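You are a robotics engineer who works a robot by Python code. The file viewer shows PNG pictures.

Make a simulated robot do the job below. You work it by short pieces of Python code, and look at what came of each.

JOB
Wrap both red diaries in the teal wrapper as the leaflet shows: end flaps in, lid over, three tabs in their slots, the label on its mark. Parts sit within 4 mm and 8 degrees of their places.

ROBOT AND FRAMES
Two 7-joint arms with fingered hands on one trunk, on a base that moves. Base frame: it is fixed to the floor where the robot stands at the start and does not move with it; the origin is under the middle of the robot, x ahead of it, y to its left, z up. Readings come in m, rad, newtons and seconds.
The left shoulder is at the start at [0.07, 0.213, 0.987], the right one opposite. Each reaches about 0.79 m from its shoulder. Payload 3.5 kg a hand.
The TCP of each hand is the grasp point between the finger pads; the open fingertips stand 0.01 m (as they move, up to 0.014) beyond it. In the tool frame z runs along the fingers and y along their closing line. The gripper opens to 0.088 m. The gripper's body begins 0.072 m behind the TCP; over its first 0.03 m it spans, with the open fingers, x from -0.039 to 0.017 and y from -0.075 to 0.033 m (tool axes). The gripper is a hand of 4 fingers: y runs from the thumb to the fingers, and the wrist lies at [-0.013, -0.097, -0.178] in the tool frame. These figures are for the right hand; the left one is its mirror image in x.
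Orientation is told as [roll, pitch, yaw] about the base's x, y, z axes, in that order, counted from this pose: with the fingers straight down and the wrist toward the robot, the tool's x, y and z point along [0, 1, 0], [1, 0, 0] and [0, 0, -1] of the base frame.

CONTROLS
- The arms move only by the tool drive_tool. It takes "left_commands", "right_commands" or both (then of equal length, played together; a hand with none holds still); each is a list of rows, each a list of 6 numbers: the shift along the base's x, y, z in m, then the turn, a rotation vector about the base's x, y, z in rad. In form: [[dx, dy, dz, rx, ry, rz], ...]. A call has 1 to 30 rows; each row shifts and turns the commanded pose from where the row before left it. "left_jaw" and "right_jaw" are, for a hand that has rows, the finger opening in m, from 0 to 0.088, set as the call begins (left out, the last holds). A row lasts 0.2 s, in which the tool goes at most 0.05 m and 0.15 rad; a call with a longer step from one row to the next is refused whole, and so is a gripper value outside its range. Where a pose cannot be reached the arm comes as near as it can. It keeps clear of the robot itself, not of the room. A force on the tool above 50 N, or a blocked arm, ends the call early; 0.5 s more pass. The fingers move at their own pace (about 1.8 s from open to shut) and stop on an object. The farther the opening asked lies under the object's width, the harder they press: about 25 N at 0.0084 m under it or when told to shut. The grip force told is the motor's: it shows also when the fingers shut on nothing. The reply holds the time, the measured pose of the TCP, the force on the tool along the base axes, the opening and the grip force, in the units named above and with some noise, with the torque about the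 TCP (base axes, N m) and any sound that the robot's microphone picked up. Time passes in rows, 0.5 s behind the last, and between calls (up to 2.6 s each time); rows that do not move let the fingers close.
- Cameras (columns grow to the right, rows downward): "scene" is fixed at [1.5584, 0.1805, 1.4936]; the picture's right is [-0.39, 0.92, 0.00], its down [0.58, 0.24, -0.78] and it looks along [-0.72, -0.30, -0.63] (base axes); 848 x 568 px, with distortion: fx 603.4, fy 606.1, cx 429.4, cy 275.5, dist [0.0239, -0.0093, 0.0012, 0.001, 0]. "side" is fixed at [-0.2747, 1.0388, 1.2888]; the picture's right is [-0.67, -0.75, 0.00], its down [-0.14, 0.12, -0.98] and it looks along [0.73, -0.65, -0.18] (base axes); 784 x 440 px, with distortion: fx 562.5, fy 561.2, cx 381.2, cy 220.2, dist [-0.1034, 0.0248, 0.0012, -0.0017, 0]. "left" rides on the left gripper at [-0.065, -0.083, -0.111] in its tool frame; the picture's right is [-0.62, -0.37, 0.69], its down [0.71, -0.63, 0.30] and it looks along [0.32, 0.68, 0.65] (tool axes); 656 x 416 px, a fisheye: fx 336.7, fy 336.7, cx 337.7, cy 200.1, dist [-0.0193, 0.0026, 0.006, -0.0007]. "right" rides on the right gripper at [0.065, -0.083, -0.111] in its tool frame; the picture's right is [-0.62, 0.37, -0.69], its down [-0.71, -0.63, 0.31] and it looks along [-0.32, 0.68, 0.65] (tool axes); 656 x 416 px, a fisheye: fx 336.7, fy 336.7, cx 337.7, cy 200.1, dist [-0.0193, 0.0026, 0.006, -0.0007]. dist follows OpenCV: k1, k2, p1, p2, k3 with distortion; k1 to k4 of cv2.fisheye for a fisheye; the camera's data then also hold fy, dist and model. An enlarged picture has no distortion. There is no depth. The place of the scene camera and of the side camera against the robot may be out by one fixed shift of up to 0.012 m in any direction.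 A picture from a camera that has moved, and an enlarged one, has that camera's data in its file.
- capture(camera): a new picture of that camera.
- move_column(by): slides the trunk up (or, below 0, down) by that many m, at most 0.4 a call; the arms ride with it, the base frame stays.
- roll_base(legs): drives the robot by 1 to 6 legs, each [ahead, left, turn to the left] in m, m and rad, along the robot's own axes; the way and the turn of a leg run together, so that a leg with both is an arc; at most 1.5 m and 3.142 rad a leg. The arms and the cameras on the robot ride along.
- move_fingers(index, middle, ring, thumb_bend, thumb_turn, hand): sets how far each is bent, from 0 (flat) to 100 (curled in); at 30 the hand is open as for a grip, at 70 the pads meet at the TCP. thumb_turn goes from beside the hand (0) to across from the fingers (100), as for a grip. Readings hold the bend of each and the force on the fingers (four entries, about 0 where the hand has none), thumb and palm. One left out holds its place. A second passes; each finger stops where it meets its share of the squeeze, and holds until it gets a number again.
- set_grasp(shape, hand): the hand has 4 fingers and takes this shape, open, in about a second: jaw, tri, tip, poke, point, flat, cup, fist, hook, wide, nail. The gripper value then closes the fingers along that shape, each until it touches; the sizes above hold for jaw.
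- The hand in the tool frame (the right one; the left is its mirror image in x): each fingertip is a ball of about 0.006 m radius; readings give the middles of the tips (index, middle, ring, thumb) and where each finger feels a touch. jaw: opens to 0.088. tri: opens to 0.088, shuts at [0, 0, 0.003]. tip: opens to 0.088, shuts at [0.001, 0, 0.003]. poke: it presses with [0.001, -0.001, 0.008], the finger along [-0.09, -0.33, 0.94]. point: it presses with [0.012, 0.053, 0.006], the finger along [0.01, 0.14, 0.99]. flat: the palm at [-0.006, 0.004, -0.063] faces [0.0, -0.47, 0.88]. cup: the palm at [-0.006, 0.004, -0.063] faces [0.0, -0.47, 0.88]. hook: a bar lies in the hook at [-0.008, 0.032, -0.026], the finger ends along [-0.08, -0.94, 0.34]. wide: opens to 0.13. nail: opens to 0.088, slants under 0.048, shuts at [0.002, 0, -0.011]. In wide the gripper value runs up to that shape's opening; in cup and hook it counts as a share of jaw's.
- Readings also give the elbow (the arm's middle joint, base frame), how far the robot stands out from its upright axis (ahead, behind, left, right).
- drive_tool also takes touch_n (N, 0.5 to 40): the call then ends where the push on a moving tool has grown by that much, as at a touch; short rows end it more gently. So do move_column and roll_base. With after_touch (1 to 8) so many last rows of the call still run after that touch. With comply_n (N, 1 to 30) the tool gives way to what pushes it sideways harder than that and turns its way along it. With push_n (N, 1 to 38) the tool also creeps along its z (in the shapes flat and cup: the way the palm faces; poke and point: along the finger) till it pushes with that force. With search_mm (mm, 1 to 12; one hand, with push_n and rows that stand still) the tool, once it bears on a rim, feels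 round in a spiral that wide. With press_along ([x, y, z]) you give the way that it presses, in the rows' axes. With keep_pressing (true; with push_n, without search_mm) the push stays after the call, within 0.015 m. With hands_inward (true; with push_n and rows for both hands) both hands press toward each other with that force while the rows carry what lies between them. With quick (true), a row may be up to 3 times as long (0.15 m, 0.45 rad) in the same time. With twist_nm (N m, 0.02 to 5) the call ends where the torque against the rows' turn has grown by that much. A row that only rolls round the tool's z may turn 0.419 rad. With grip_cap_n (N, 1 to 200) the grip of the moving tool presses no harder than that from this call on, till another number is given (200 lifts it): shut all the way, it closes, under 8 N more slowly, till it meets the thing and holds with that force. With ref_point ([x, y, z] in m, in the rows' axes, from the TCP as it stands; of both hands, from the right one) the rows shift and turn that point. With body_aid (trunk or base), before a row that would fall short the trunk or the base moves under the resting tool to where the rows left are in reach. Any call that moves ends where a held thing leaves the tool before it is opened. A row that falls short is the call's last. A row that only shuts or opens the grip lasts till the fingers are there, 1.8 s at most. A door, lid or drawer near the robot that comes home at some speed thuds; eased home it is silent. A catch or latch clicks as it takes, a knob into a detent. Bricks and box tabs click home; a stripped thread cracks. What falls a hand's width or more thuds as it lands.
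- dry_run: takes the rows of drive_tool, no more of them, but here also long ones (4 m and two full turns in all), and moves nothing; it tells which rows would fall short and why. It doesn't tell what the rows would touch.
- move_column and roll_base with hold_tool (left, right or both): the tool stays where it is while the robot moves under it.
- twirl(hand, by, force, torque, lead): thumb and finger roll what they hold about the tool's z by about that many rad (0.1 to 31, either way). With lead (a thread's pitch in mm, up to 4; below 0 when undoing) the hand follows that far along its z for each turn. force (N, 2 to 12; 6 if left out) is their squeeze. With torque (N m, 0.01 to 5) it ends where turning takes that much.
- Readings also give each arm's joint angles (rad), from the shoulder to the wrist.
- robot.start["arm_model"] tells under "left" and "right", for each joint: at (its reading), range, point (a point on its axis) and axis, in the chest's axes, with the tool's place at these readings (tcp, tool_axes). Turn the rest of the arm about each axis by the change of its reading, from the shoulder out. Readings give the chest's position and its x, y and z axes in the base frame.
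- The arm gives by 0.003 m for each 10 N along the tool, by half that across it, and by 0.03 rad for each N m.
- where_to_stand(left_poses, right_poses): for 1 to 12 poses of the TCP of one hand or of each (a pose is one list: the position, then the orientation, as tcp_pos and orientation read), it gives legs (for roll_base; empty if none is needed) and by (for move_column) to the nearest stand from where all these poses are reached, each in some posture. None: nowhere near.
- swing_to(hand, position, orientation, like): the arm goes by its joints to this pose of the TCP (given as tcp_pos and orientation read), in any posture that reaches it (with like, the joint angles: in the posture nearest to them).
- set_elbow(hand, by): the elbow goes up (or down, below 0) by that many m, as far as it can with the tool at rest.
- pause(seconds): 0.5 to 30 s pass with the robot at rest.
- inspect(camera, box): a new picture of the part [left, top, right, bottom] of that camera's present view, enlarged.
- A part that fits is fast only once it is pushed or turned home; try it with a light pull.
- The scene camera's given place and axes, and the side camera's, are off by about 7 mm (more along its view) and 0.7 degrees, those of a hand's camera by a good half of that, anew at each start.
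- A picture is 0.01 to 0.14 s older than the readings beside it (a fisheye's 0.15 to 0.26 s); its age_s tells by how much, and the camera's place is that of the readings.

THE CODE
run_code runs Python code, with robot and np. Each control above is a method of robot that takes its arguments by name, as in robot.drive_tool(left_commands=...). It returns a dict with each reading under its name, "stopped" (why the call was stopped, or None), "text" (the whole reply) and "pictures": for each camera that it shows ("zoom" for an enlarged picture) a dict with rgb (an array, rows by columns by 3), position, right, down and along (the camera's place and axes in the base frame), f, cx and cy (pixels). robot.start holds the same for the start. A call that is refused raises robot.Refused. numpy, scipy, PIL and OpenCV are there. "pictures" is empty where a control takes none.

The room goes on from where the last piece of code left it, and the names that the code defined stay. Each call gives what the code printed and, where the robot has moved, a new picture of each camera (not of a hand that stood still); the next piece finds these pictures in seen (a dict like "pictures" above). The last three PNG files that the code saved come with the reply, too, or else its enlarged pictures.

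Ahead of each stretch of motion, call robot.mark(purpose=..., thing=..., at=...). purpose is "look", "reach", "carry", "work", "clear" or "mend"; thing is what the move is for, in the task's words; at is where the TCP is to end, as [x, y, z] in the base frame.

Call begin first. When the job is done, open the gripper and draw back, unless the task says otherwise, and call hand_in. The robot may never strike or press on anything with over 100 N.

Request:
begin()

```text
The code runs in /workdir/runs/start0.
t: 0.0
left_tcp_pos: [0.4951, 0.2331, 1.0041]
left_orientation: [0.0, 0.001, -0.001]
left_contact_force: [-0.6, 0.0, 1.3]
left_wrist_torque: [0.0, 0.07, 0.0]
left_width: 0.0876
left_gripper_force: 0.1
left_shape: jaw
left_bend: [30.0, 30.0, 30.0, 30.0, 97.0]
left_finger forces: [0.0, 0.0, 0.0, 0.0, 0.0, 0.0]
left_fingertips: [[-0.0046, 0.0494, 0.0023], [0.0088, 0.0496, 0.0031], [0.0225, 0.0495, -0.0003], [-0.0009, -0.0507, 0.0006]]
left_joint angles: [2.965, -0.309, -0.504, 1.916, -0.634, -0.438, 0.145]
left_elbow: [0.1459, 0.1372, 1.2631]
right_tcp_pos: [0.4713, -0.2569, 1.1119]
right_orientation: [-0.001, 0.001, 0.0]
right_contact_force: [0.1, 0.8, -0.8]
right_wrist_torque: [0.03, 0.01, 0.01]
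right_width: 0.0877
right_gripper_force: 0.0
right_shape: jaw
right_bend: [30.0, 30.0, 30.0, 30.0, 97.0]
right_finger forces: [0.0, 0.0, 0.1, 0.0, 0.0, 0.1]
right_fingertips: [[0.0048, 0.0487, 0.0024], [-0.0091, 0.0501, 0.0032], [-0.0221, 0.0499, 0.0001], [-0.0003, -0.05, 0.0014]]
right_joint angles: [2.964, 0.562, 0.766, 1.555, 1.236, -0.618, -0.728]
right_elbow: [0.1353, -0.3527, 1.2382]
trunk travel left (down, up): [-0.55, 0.29]
robot x, y, heading: [0.0021, -0.0001, -0.003]
stands out: [0.558, 0.265, 0.297, 0.432]
chest position: [0.0025, -0.0006, 0.9859]
chest axes: [[1.0, 0.0, -0.0023], [0.0, 1.0, 0.0006], [0.0023, -0.0006, 1.0]]
at 0 s; pictures: scene, right, left, side
```

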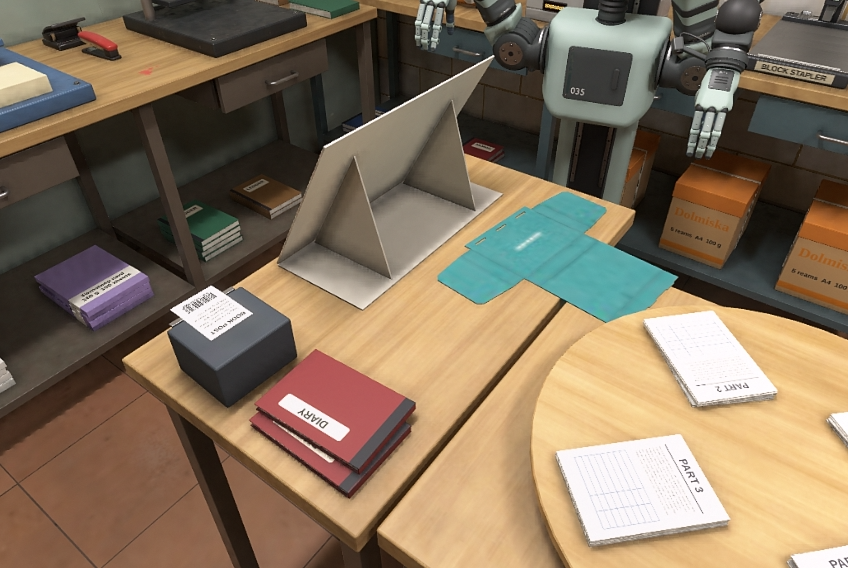

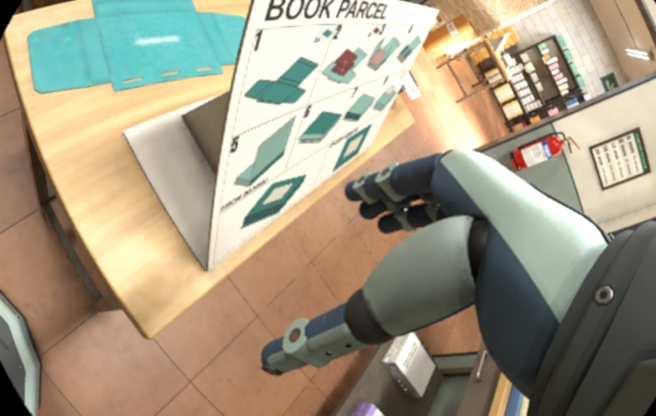

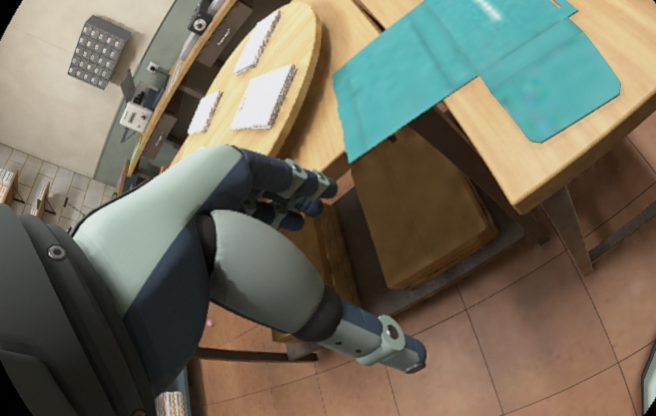

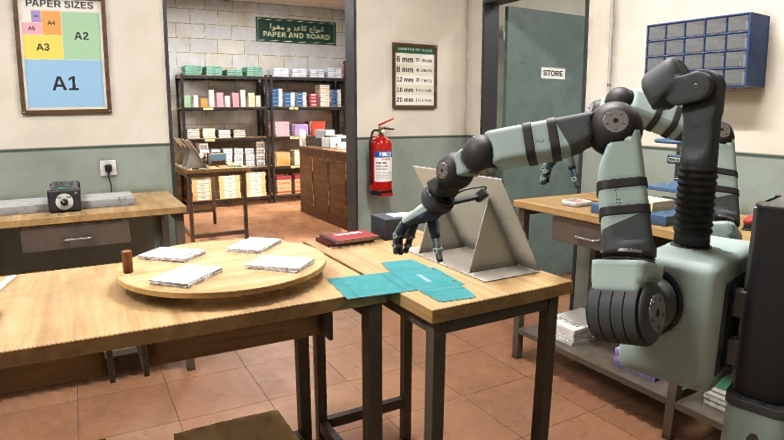

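```python
import numpy as np, cv2, os
from PIL import Image
print(robot.start.keys())
for k,v in robot.start['pictures'].items():
    print(k,{a:(b if a!='rgb' else b.shape) for a,b in v.items()})
r=robot.inspect(camera='right',box=[200,0,450,270])
print(r['text'])
print({a:(b if a!='rgb' else b.shape) for a,b in r['pictures']['zoom'].items()})
r=robot.inspect(camera='scene',box=[420,170,700,350])
r=robot.inspect(camera='scene',box=[140,270,440,510])
```

```text
dict_keys(['stopped', 'text', 't', 'left_tcp_pos', 'left_orientation', 'left_contact_force', 'left_wrist_torque', 'left_width', 'left_gripper_force', 'left_shape', 'left_bend', 'left_finger forces', 'left_fingertips', 'left_joint angles', 'left_elbow', 'right_tcp_pos', 'right_orientation', 'right_contact_force', 'right_wrist_torque', 'right_width', 'right_gripper_force', 'right_shape', 'right_bend', 'right_finger forces', 'right_fingertips', 'right_joint angles', 'right_elbow', 'trunk travel left (down, up)', 'robot x, y, heading', 'stands out', 'chest position', 'chest axes', 'pictures', 'arm_model'])
scene {'position': array([1.5584, 0.1805, 1.4936]), 'right': array([-0.3875,  0.9219,  0.    ]), 'down': array([ 0.5805,  0.244 , -0.7768]), 'along': array([-0.7161, -0.301 , -0.6298]), 'f': 603.4, 'cx': 429.4, 'cy': 275.5, 'fy': 606.1, 'dist': array([ 0.0239, -0.0093,  0.0012,  0.001 ,  0.    ]), 'model': 'radial', 'age_s': 0.051, 'rgb': (568, 848, 3)}
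right {'position': array([ 0.388, -0.191,  1.223]), 'right': array([ 0.3704, -0.6212,  0.6906]), 'down': array([-0.6312, -0.7138, -0.3036]), 'along': array([ 0.6816, -0.3234, -0.6565]), 'f': 336.7, 'cx': 337.7, 'cy': 200.1, 'fy': 336.7, 'dist': array([-0.0193,  0.0026,  0.006 , -0.0007]), 'model': 'fisheye', 'age_s': 0.173, 'rgb': (416, 656, 3)}
left {'position': array([0.4094, 0.1679, 1.1145]), 'right': array([-0.3685, -0.6185, -0.694 ]), 'down': array([-0.6297,  0.7152, -0.303 ]), 'along': array([ 0.6838,  0.3253, -0.6531]), 'f': 336.7, 'cx': 337.7, 'cy': 200.1, 'fy': 336.7, 'dist': array([-0.0193,  0.0026,  0.006 , -0.0007]), 'model': 'fisheye', 'age_s': 0.187, 'rgb': (416, 656, 3)}
side {'position': array([-0.2747,  1.0388,  1.2888]), 'right': array([-0.6655, -0.7464,  0.    ]), 'down': array([-0.1367,  0.1219, -0.9831]), 'along': array([ 0.7338, -0.6542, -0.1831]), 'f': 562.5, 'cx': 381.2, 'cy': 220.2, 'fy': 561.2, 'dist': array([-0.1034,  0.0248,  0.0012, -0.0017,  0.    ]), 'model': 'radial', 'age_s': 0.104, 'rgb': (440, 784, 3)}
2.03 times; it has an f, cx and cy of its own
{'position': array([ 0.388, -0.191,  1.223]), 'right': array([ 0.3704, -0.6212,  0.6906]), 'down': array([-0.6312, -0.7138, -0.3036]), 'along': array([ 0.6816, -0.3234, -0.6565]), 'f': 684.8, 'cx': 363.3, 'cy': 502.2, 'age_s': 0.173, 'rgb': (656, 656, 3)}
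at 0 s; pictures: 002_zoom.png, 003_zoom.png, 004_zoom.png
```

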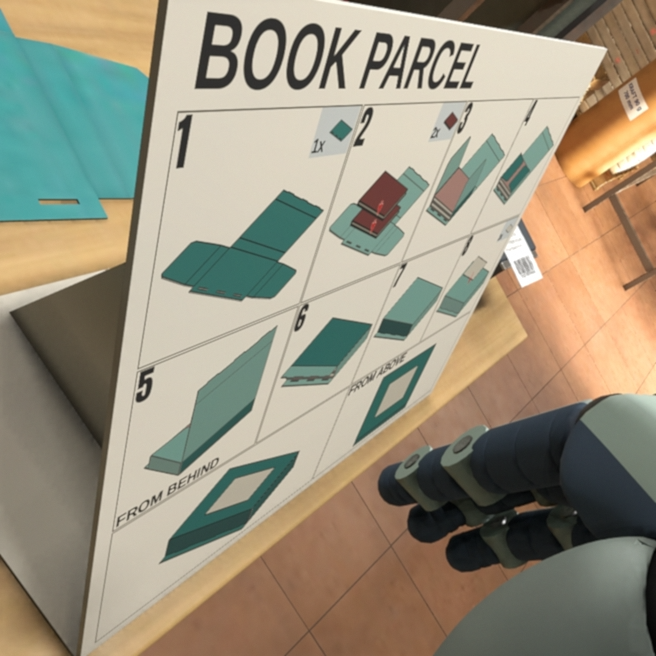

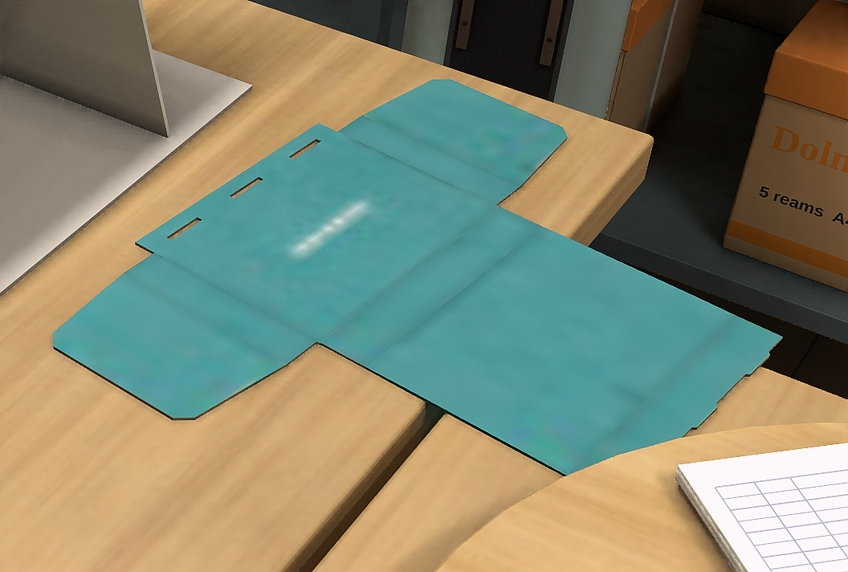

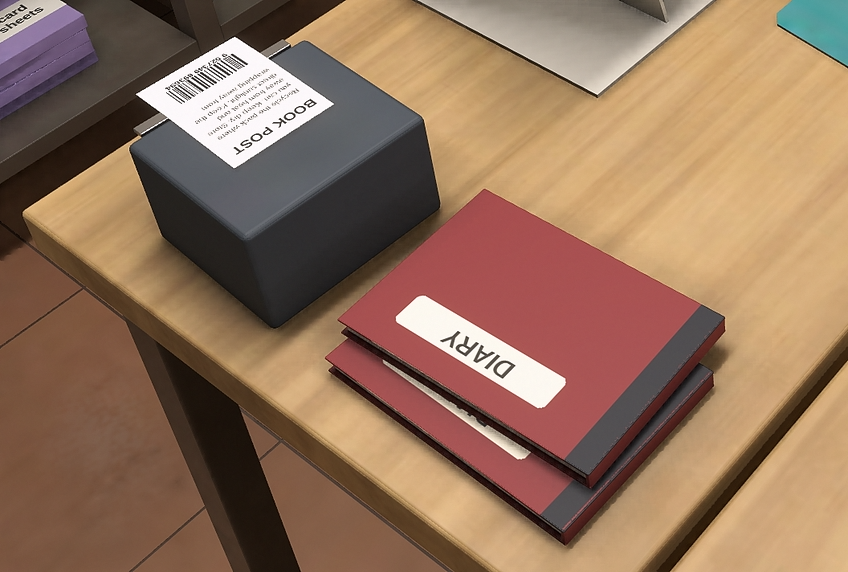

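```python
def P(r): return r['pictures']['zoom']
def ray(p,u,v):
    if p.get('model')=='fisheye' and 'dist' in p:
        K=np.array([[p['f'],0,p['cx']],[0,p.get('fy',p['f']),p['cy']],[0,0,1]])
        x,y=cv2.fisheye.undistortPoints(np.array([[[u,v]]],float),K,np.array(p['dist'],float)).ravel()
    elif 'dist' in p:
        K=np.array([[p['f'],0,p['cx']],[0,p.get('fy',p['f']),p['cy']],[0,0,1]])
        x,y=cv2.undistortPoints(np.array([[[u,v]]],float),K,np.array(p['dist'],float)).ravel()
    else:
        x=(u-p['cx'])/p['f'];y=(v-p['cy'])/p.get('fy',p['f'])
    d=x*np.array(p['right'])+y*np.array(p['down'])+np.array(p['along'])
    return np.array(p['position'],float),d/np.linalg.norm(d)
def onz(p,u,v,z):
    o,d=ray(p,u,v); return o+d*(z-o[2])/d[2]
def proj(p,X):
    X=np.atleast_2d(np.array(X,float))-p['position']
    c=np.stack([X@p['right'],X@p['down'],X@p['along']],1)
    K=np.array([[p['f'],0,p['cx']],[0,p.get('fy',p['f']),p['cy']],[0,0,1]])
    if 'dist' in p:
        if p.get('model')=='fisheye':
            r=np.hypot(c[:,0],c[:,1]);th=np.arctan2(r,c[:,2]);k=p['dist']
            td=th*(1+k[0]*th**2+k[1]*th**4+k[2]*th**6+k[3]*th**8)
            s=td/np.maximum(r,1e-9)
            return np.stack([K[0,0]*c[:,0]*s+K[0,2],K[1,1]*c[:,1]*s+K[1,2]],1)
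        x=c[:,0]/c[:,2];y=c[:,1]/c[:,2];k1,k2,p1,p2,k3=p['dist'];r2=x*x+y*y
        s=1+k1*r2+k2*r2**2+k3*r2**3
        xd=x*s+2*p1*x*y+p2*(r2+2*x*x);yd=y*s+p1*(r2+2*y*y)+2*p2*x*y
        return np.stack([K[0,0]*xd+K[0,2],K[1,1]*yd+K[1,2]],1)
    return np.stack([K[0,0]*c[:,0]/c[:,2]+K[0,2],K[1,1]*c[:,1]/c[:,2]+K[1,2]],1)
def tri(obs):
    A=np.zeros((3,3));b=np.zeros(3);R=[]
    for p,u,v in obs:
        o,d=ray(p,u,v);M=np.eye(3)-np.outer(d,d);A+=M;b+=M@o;R.append((o,M))
    X=np.linalg.solve(A,b)
    return X,[round(float(np.linalg.norm(M@(X-o))),4) for o,M in R]
Z={}
Z['lf0']=P(robot.inspect(camera='right',box=[200,0,450,270]))
Z['lf1']=P(robot.inspect(camera='right',box=[315,15,425,115]))
Z['lf2']=P(robot.inspect(camera='right',box=[290,75,410,185]))
Z['lf3']=P(robot.inspect(camera='right',box=[225,110,345,240]))
```

```text
at 0 s; pictures: 006_zoom.png, 007_zoom.png, 008_zoom.png
```

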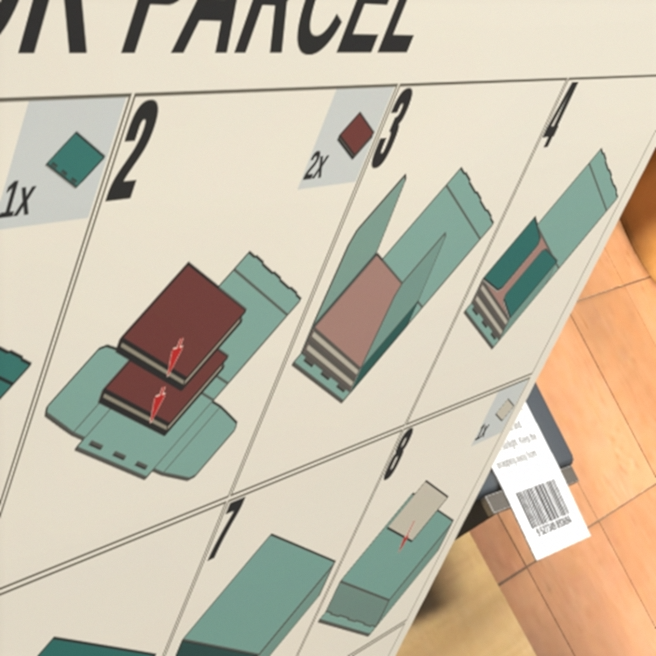

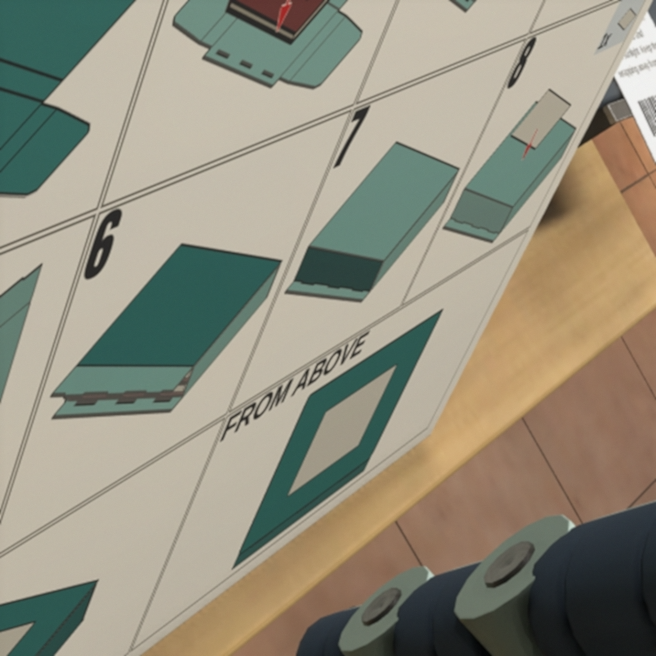

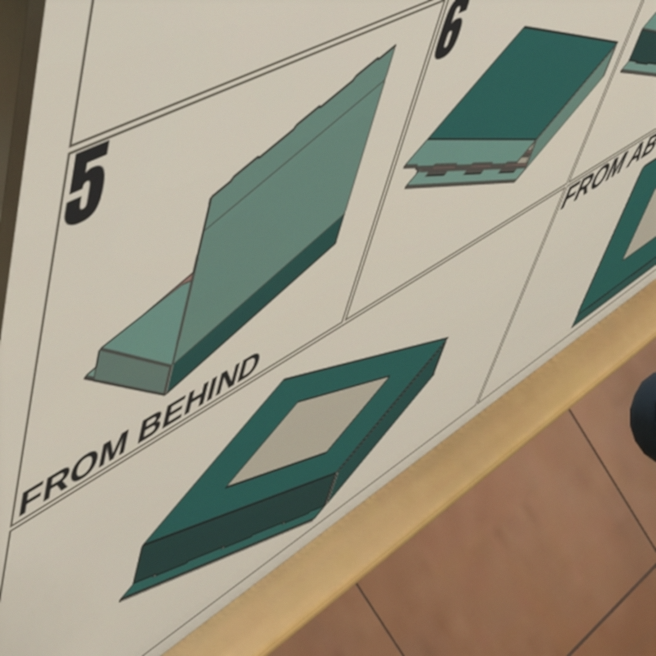

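```python
p0=Z['lf0']
src=np.float32([[177,112],[578,98],[441,407],[97,641]])
W,H=1500,1080
dst=np.float32([[40,40],[W-40,40],[W-40,H-40],[40,H-40]])
Hm=cv2.getPerspectiveTransform(dst,src)
uu,vv=np.meshgrid(np.arange(W),np.arange(H))
q=np.stack([uu,vv,np.ones_like(uu)],-1)@Hm.T
x=(q[...,0]/q[...,2]-p0['cx'])/p0['f'];y=(q[...,1]/q[...,2]-p0['cy'])/p0['f']
Z['lf4']=P(robot.inspect(camera='right',box=[235,30,345,130]))
Z['lf5']=P(robot.inspect(camera='right',box=[365,25,425,100]))
Z['lf6']=P(robot.inspect(camera='right',box=[320,80,390,170]))
out=np.zeros((H,W,3),np.uint8)
for k in ['lf0','lf3','lf4','lf2','lf1','lf5','lf6']:
    p=Z[k];mx=(x*p['f']+p['cx']).astype(np.float32);my=(y*p['f']+p['cy']).astype(np.float32)
    im=cv2.remap(p['rgb'],mx,my,cv2.INTER_CUBIC)
    m=(mx>2)&(my>2)&(mx<p['rgb'].shape[1]-3)&(my<p['rgb'].shape[0]-3)
    out[m]=im[m]
Image.fromarray(out).save('leaflet.png')
```

```text
at 0 s; pictures: leaflet.png
```

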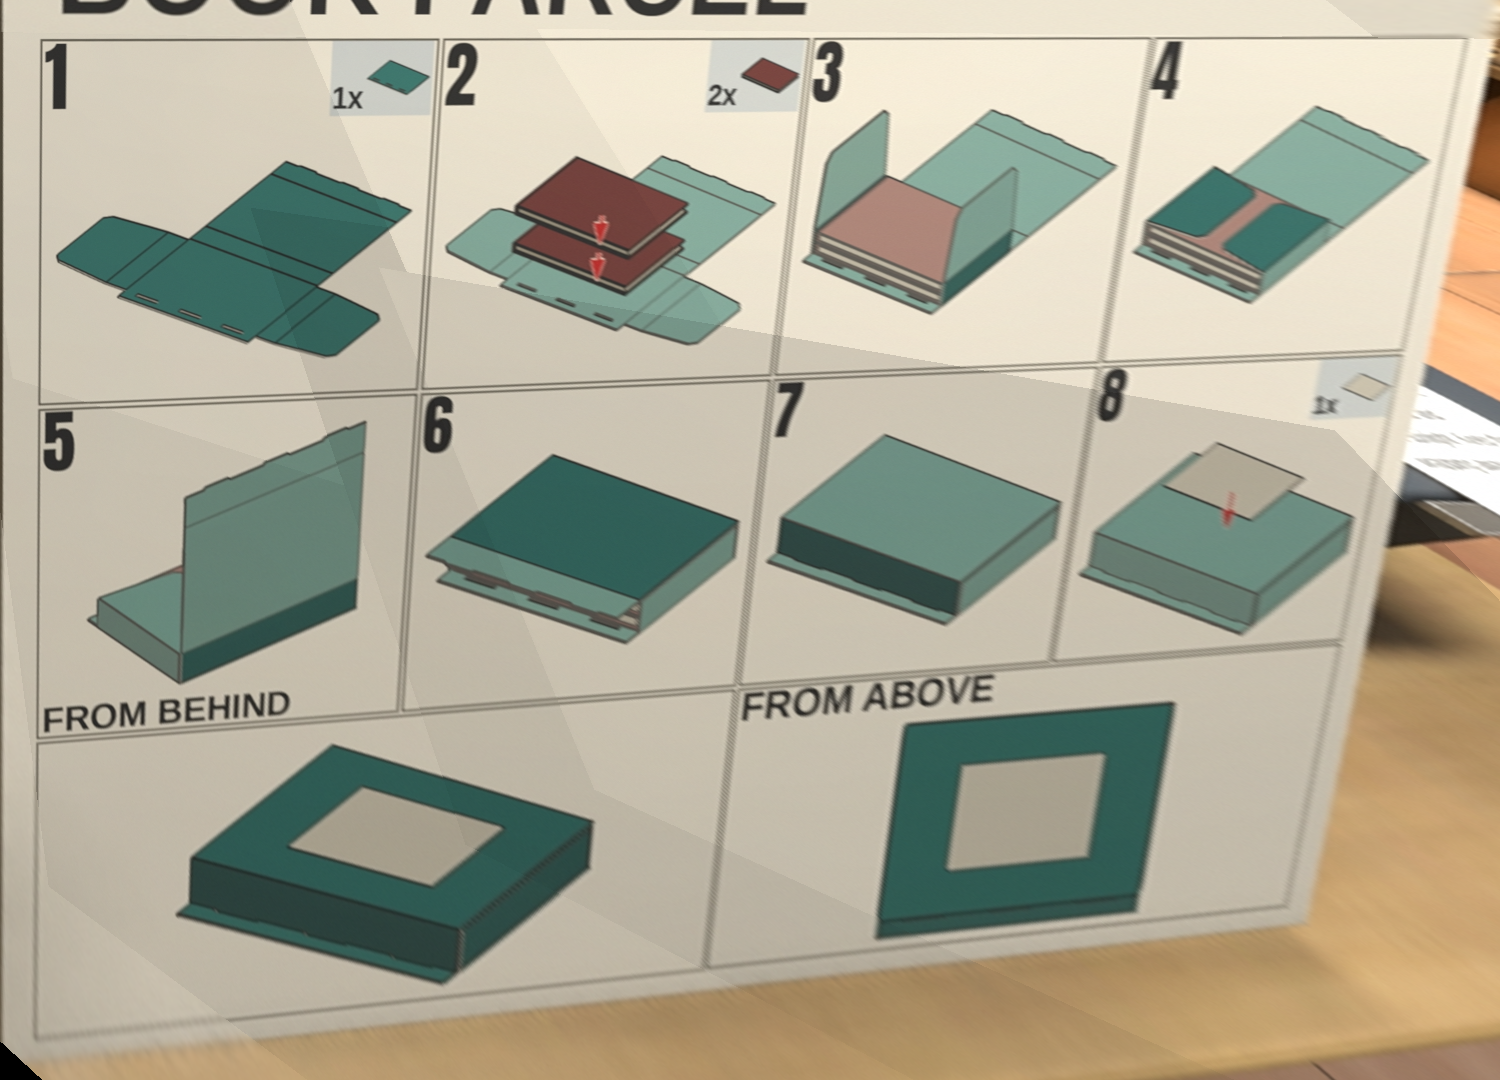

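```python
Z['side1']=P(robot.inspect(camera='side',box=[300,190,580,350]))
Z['left1']=P(robot.inspect(camera='left',box=[320,0,656,230]))
Z['right1']=P(robot.inspect(camera='right',box=[0,0,260,170]))
```

```text
at 0 s; pictures: 012_zoom.png, 013_zoom.png, 014_zoom.png
```

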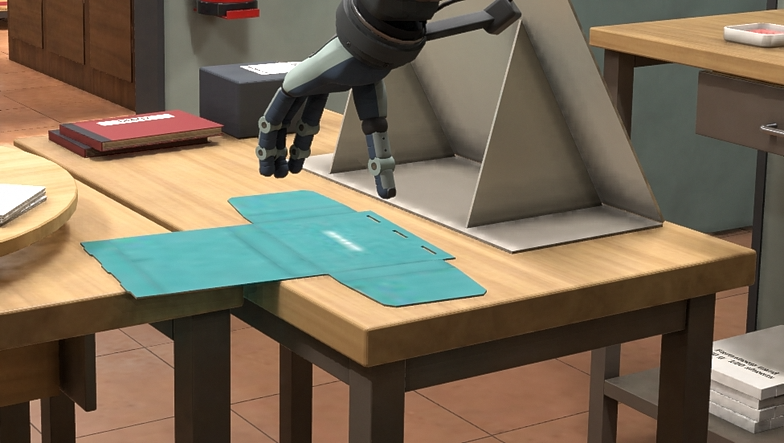

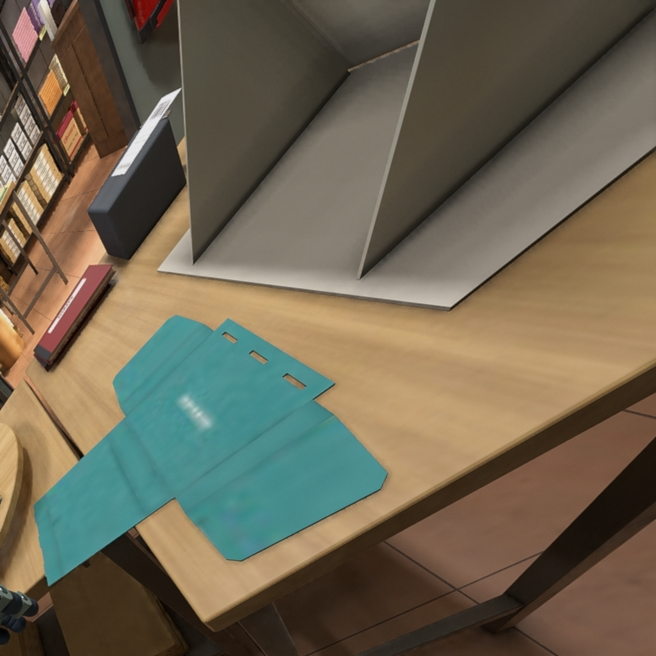

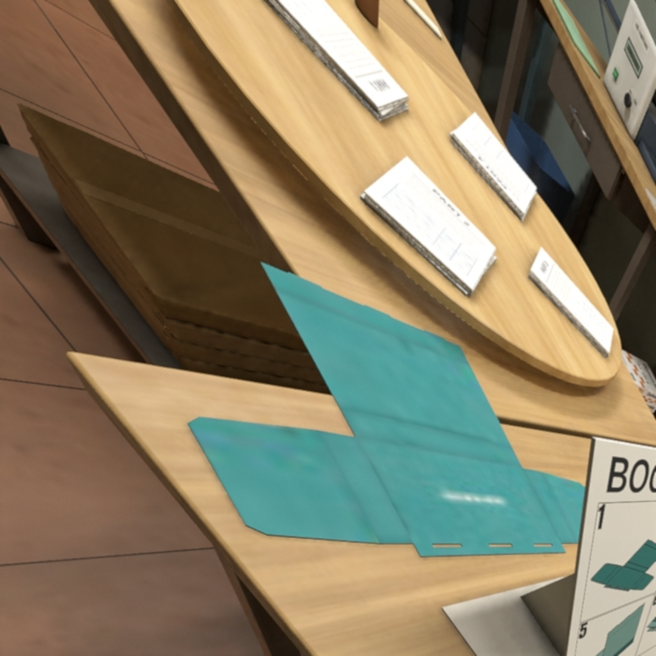

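```python
Z['sc1']=P(robot.inspect(camera='scene',box=[420,170,700,350]))
Z['sc2']=P(robot.inspect(camera='scene',box=[140,270,440,510]))
pts={
'lipNear':{'sc1':(318,124),'side1':(455,258),'left1':(335,384),'right1':(422,556)},
'lipFar':{'sc1':(136,243),'side1':(369,211),'left1':(228,319),'right1':(565,552)},
'lidNear':{'sc1':(783,338),'side1':(135,297),'left1':(49,584),'right1':(262,263)},
'backNear':{'sc1':(498,205),'side1':(329,274),'left1':(175,497),'right1':(355,436)},
'backFar':{'sc1':(318,342),'side1':(252,223),'left1':(126,417),'right1':(523,469)},
'lidFar':{'side1':(81,242),'left1':(34,506),'right1':(461,347)},
'standNear':{'sc1':(252,85),'side1':(510,251),'left1':(451,307),'right1':(443,606)},
'tableNL':{'sc1':(654,137),'side1':(366,335),'left1':(205,622),'right1':(68,352)},
}
for k,o in pts.items():
    X,e=tri([(Z[c],*uv) for c,uv in o.items()])
    print(k,X.round(4),e)
    if 'left1' in o:
        X,e=tri([(Z[c],*uv) for c,uv in o.items() if c in('left1','right1')]);print('   hands',X.round(4),e)
```

```text
lipNear [ 0.594  -0.0303  0.8684] [0.0049, 0.0095, 0.0049, 0.0069]
   hands [ 0.595  -0.0344  0.8601] [0.0008, 0.0008]
lipFar [ 0.7566 -0.0907  0.868 ] [0.0056, 0.0117, 0.0051, 0.0075]
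   hands [ 0.759  -0.0954  0.8596] [0.0003, 0.0003]
lidNear [0.7043 0.2577 0.8666] [0.0073, 0.0112, 0.0068, 0.0059]
   hands [0.7045 0.255  0.8602] [0.001, 0.001]
backNear [0.6385 0.091  0.868 ] [0.0054, 0.0092, 0.0051, 0.0063]
   hands [0.6401 0.0884 0.8602] [0.0009, 0.0009]
backFar [0.8035 0.0292 0.8668] [0.0069, 0.0125, 0.0063, 0.0081]
   hands [0.8081 0.0256 0.8568] [0.0003, 0.0003]
lidFar [0.8751 0.1972 0.8601] [0.0099, 0.0069, 0.0031]
   hands [0.8752 0.1972 0.8543] [0.0019, 0.0019]
standNear [ 0.569  -0.0809  0.871 ] [0.0045, 0.0102, 0.0049, 0.0069]
   hands [ 0.5688 -0.0856  0.8633] [0.0006, 0.0006]
tableNL [0.523  0.1652 0.8631] [0.0069, 0.0092, 0.0047, 0.0057]
   hands [0.523  0.1628 0.8569] [0.0015, 0.0015]
at 0 s; pictures: 015_zoom.png, 016_zoom.png
```

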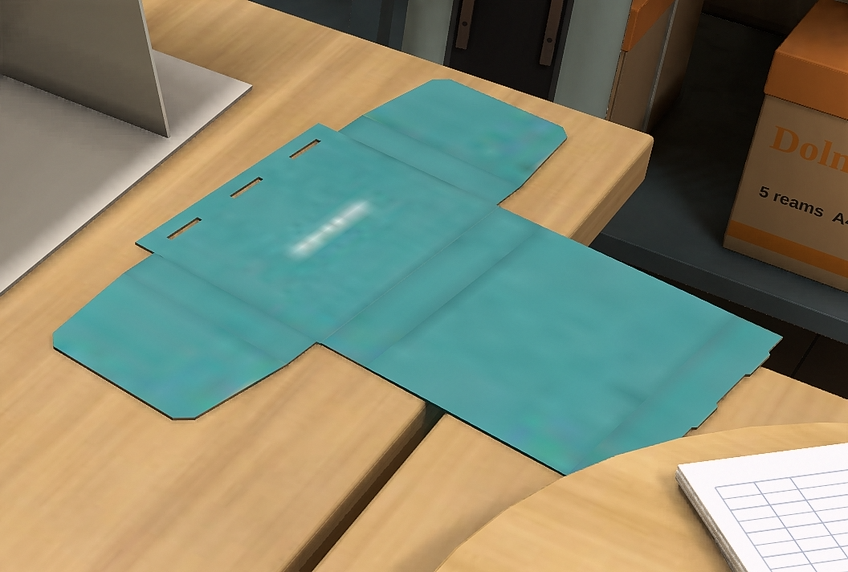

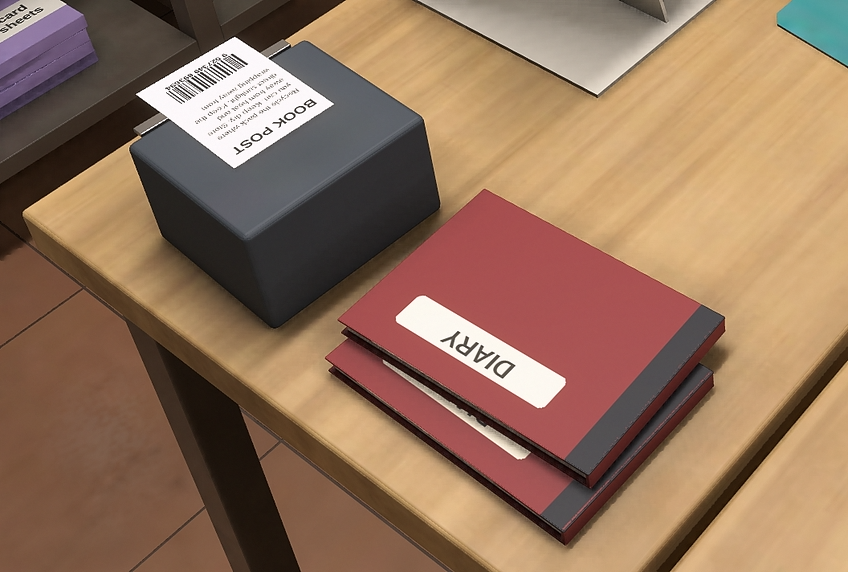

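```python
def ortho(p,z,xr,yr,res,grid=0.05):
    xs=np.arange(xr[1],xr[0],-res);ys=np.arange(yr[1],yr[0],-res)
    X,Y=np.meshgrid(xs,ys,indexing='ij')
    uv=proj(p,np.stack([X.ravel(),Y.ravel(),np.full(X.size,z)],1)).reshape(*X.shape,2).astype(np.float32)
    im=cv2.remap(p['rgb'],uv[...,0],uv[...,1],cv2.INTER_CUBIC).copy()
    if grid:
        for x in np.arange(np.ceil(xr[0]/grid)*grid,xr[1],grid):
            r=int(round((xr[1]-x)/res));cv2.line(im,(0,r),(im.shape[1],r),(255,255,0),1) if abs(round(x/grid))%2==0 else None;cv2.putText(im,'%.2f'%x,(2,r-2),0,0.4,(255,255,255),1)
        for y in np.arange(np.ceil(yr[0]/grid)*grid,yr[1],grid):
            c=int(round((yr[1]-y)/res));cv2.line(im,(c,0),(c,im.shape[0]),(255,255,0),1) if abs(round(y/grid))%2==0 else None;cv2.putText(im,'%.2f'%y,(c+2,12),0,0.4,(255,255,255),1)
    return im
S0=robot.start['pictures']
Image.fromarray(ortho(S0['scene'],0.86,(0.3,1.5),(-0.7,0.5),0.0012)).save('o1.png')
Image.fromarray(ortho(S0['side'],0.0,(-0.5,2.5),(-2,1.0),0.003,0.25)).save('o2.png')
Image.fromarray(ortho(S0['scene'],0.0,(-1.5,1.5),(-2,1.0),0.003,0.25)).save('o3.png')
print(robot.start['arm_model'])
```

```text
{'left': {'at': [2.96462, -0.30945, -0.5044, 1.9169, -0.63321, -0.4386, 0.14434], 'range': [[-1.15192, 2.96706], [-0.40143, 2.56563], [-2.56563, 2.56563], [0.03491, 2.51327], [-1.46608, 1.46608], [-2.00713, 2.00713], [-3.00197, 3.00197]], 'point': [[0.0677, 0.146, 0.0002], [0.0677, 0.2135, 0.0002], [0.0824, 0.1866, 0.0832], [0.1423, 0.1371, 0.2768], [0.3281, 0.2522, 0.2302], [0.3919, 0.2477, 0.1964], [0.4251, 0.2477, 0.1526]], 'axis': [[0.0, -1.0, 0.0006], [-0.9848, 0.0001, 0.1738], [-0.1655, 0.304, -0.9382], [-0.4296, 0.8341, 0.346], [0.4569, -0.1298, 0.88], [-0.1147, -0.9896, -0.0864], [-0.6046, 0.0005, 0.7965]], 'slides':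 [False, False, False, False, False, False, False], 'tcp': [0.4894, 0.235, 0.0189], 'tool_axes': [[0.0, 1.0, -0.0006], [1.0, 0.0, 0.0035], [0.0035, -0.0006, -1.0]]}, 'right': {'at': [2.96444, 0.56217, 0.76585, 1.55422, 1.23517, -0.61732, -0.72833], 'range': [[-1.15192, 2.96706], [-0.40143, 2.56563], [-2.56563, 2.56563], [0.03491, 2.51327], [-1.46608, 1.46608], [-2.00713, 2.00713], [-3.00197, 3.00197]], 'point': [[0.0677, -0.1448, 0.0004], [0.0677, -0.2123, 0.0004], [0.0808, -0.2594, 0.0742], [0.1336, -0.3525, 0.2533], [0.3095, -0.2401, 0.3331], [0.37, -0.268, 0.305], [0.4033, -0.268, 0.2612]], 'axis': [[0.0, -1.0, 0.0006], [0.9847, -0.0001, -0.174], [0.1472, -0.5325, 0.8335], [-0.6157, 0.6101, 0.4986], [-0.1344, 0.5421, -0.8295], [-0.5303, -0.7465, -0.402], [0.6047, -0.0007, -0.7964]], 'slides': [False, False, False, False, False, False, False], 'tcp': [0.4676, -0.2555, 0.1276], 'tool_axes': [[0.0002, 1.0, -0.0008], [1.0, -0.0002, 0.0037], [0.0037, -0.0008, -1.0]]}}
at 0 s; pictures: o1.png, o2.png, o3.png
```

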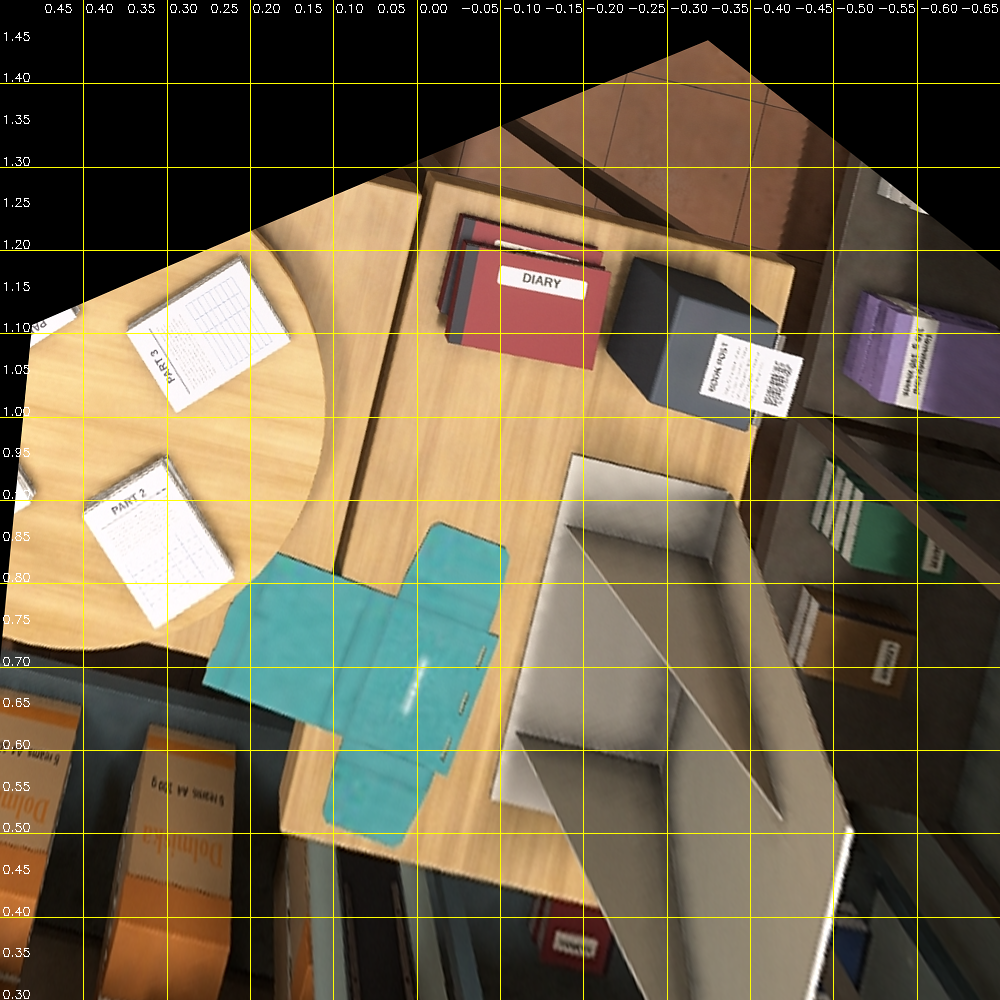

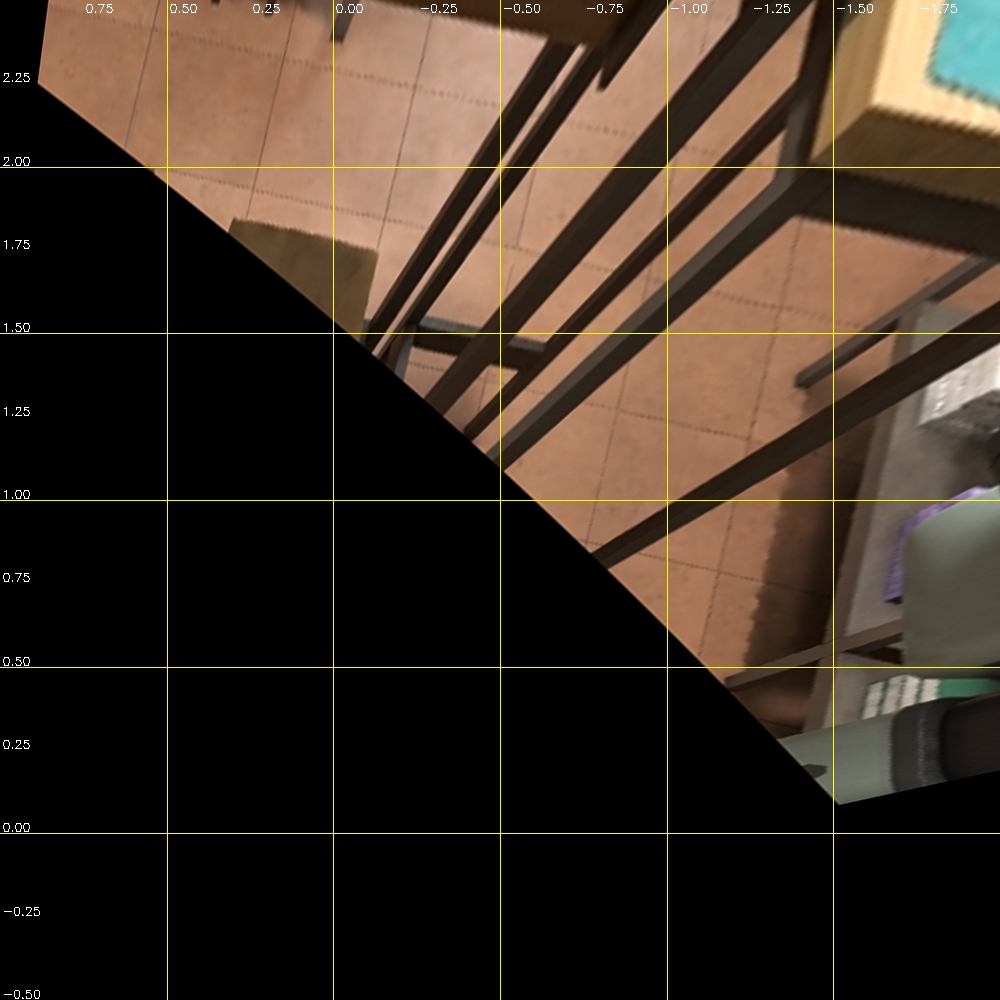

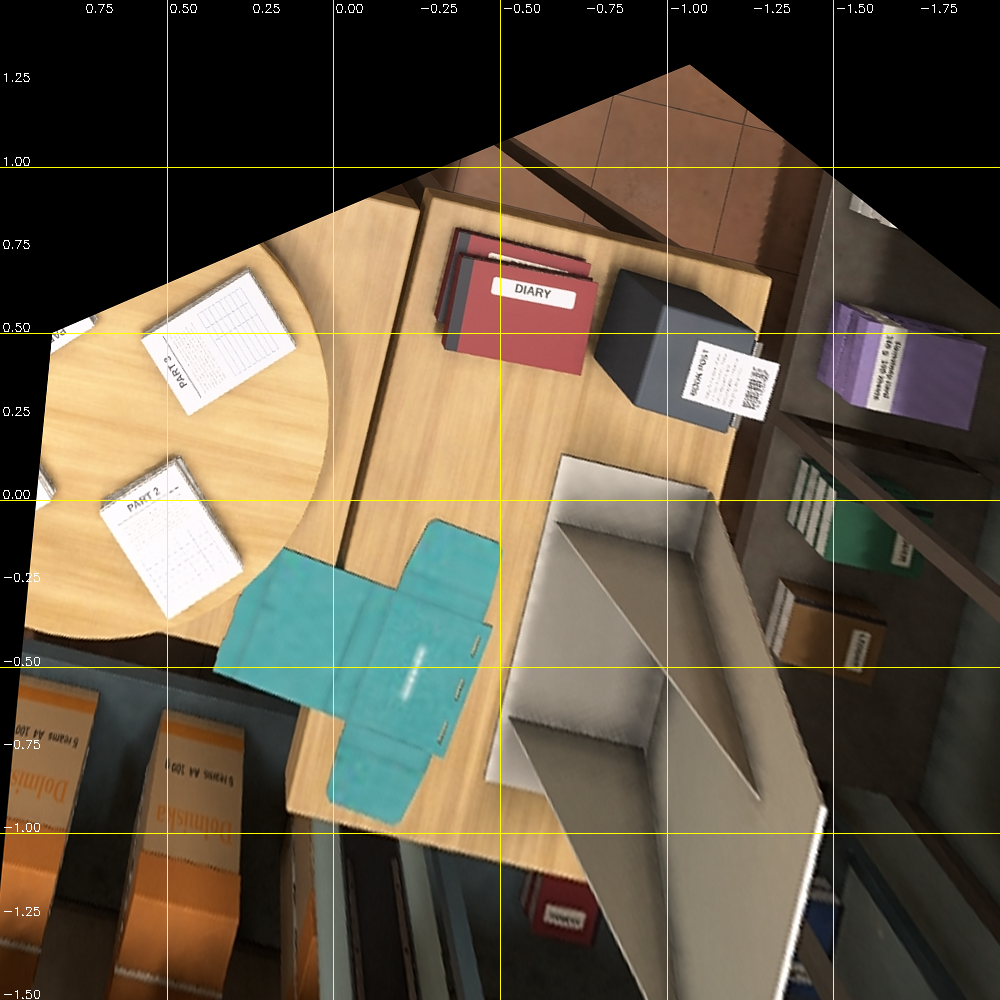

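```python
Z['sc3']=P(robot.inspect(camera='scene',box=[430,225,570,319]))
Z['side2']=P(robot.inspect(camera='side',box=[320,245,480,315]))
Z['left2']=P(robot.inspect(camera='left',box=[350,310,450,400]))
```

```text
at 0 s; pictures: 017_zoom.png, 018_zoom.png, 019_zoom.png
```

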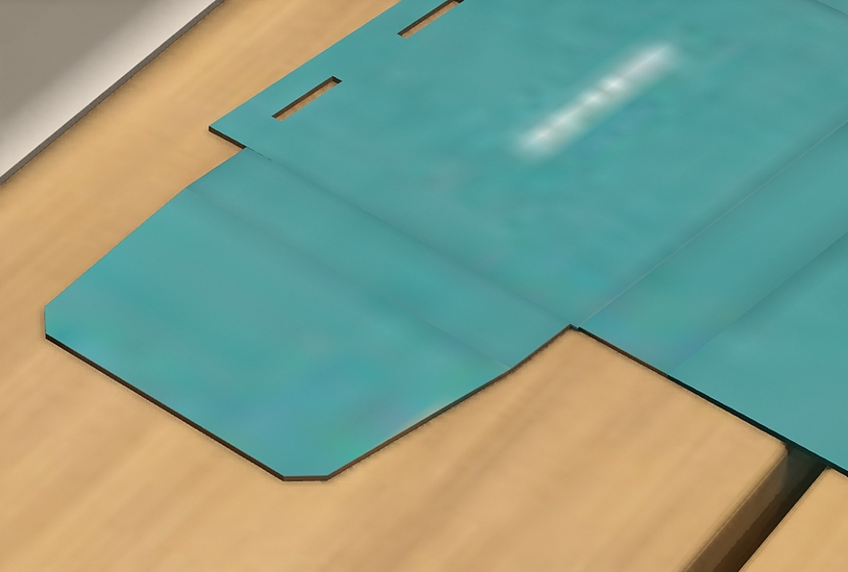

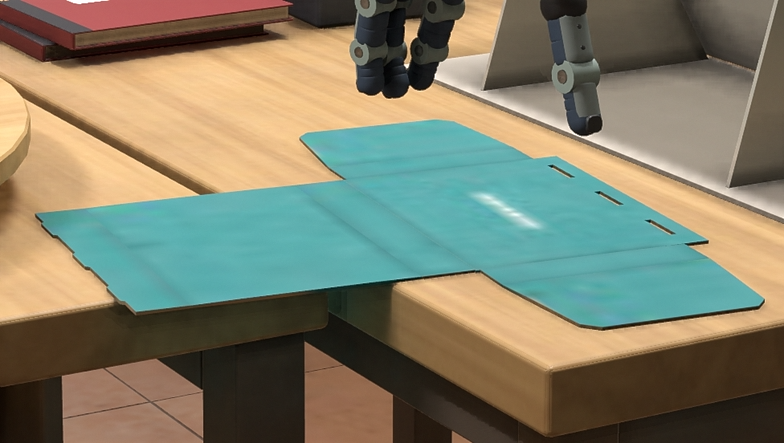

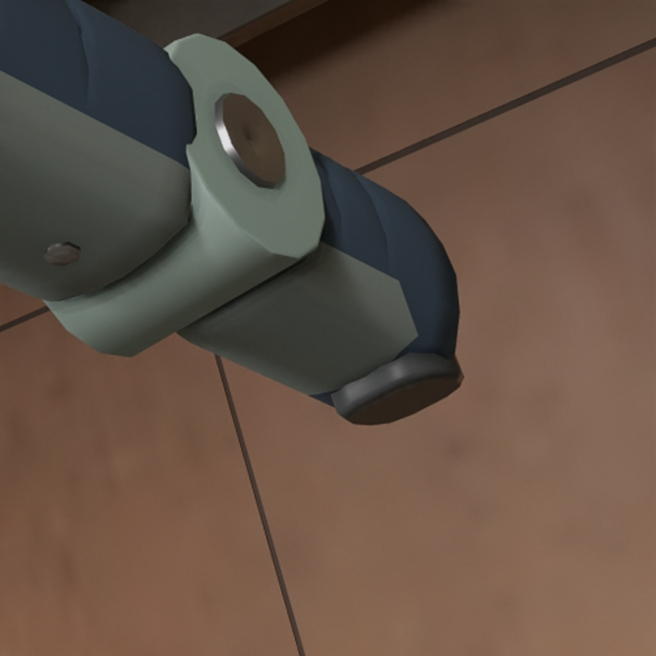

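```python
Z['side3']=P(robot.inspect(camera='side',box=[305,195,435,268]))
Z['sc4']=P(robot.inspect(camera='scene',box=[570,235,710,329]))
Z['sc5']=P(robot.inspect(camera='scene',box=[155,275,305,375]))
```

```text
at 0 s; pictures: 020_zoom.png, 021_zoom.png, 022_zoom.png
```

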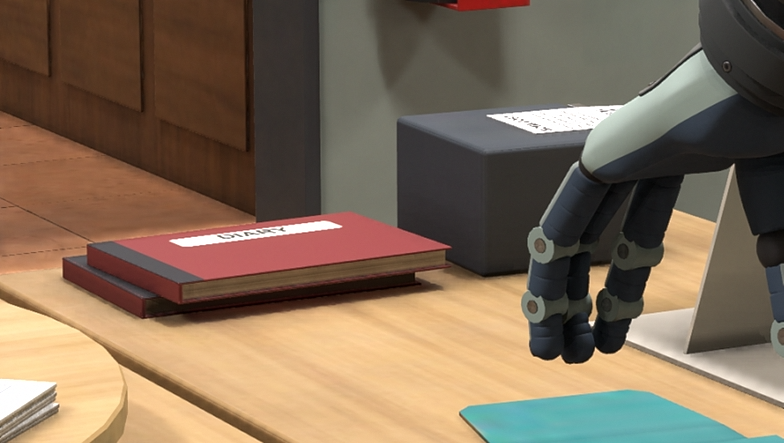

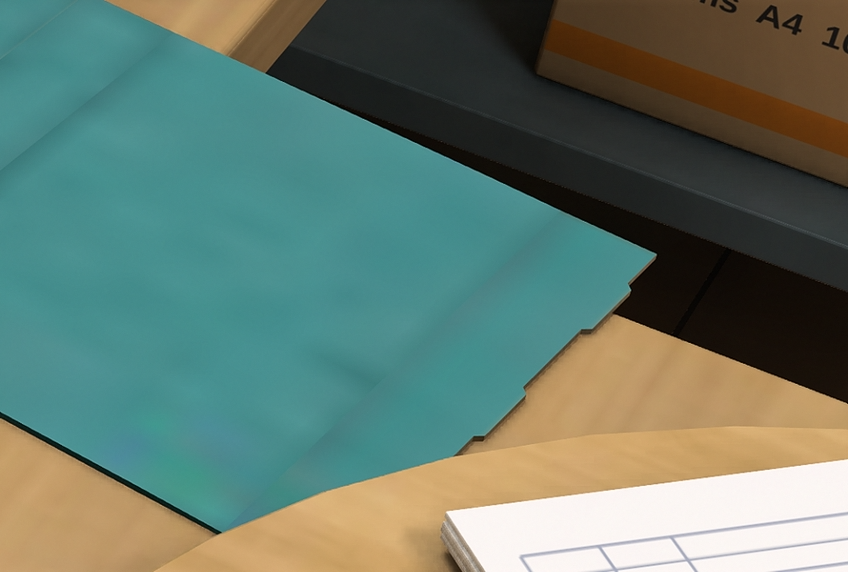

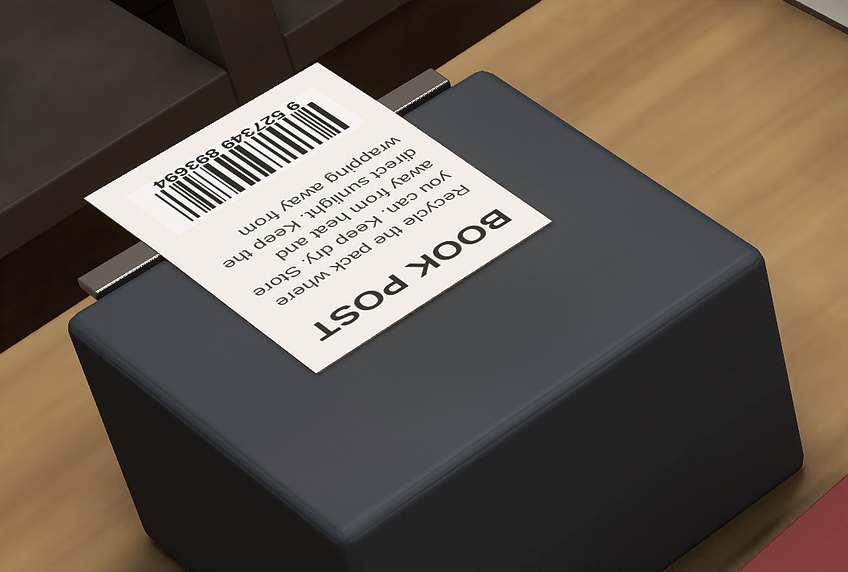

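```python
Z['left3']=P(robot.inspect(camera='left',box=[470,0,630,160]))
Z['right2']=P(robot.inspect(camera='right',box=[20,0,150,130]))
Z['left4']=P(robot.inspect(camera='left',box=[325,35,475,185]))
```

```text
at 0 s; pictures: 023_zoom.png, 024_zoom.png, 025_zoom.png
```

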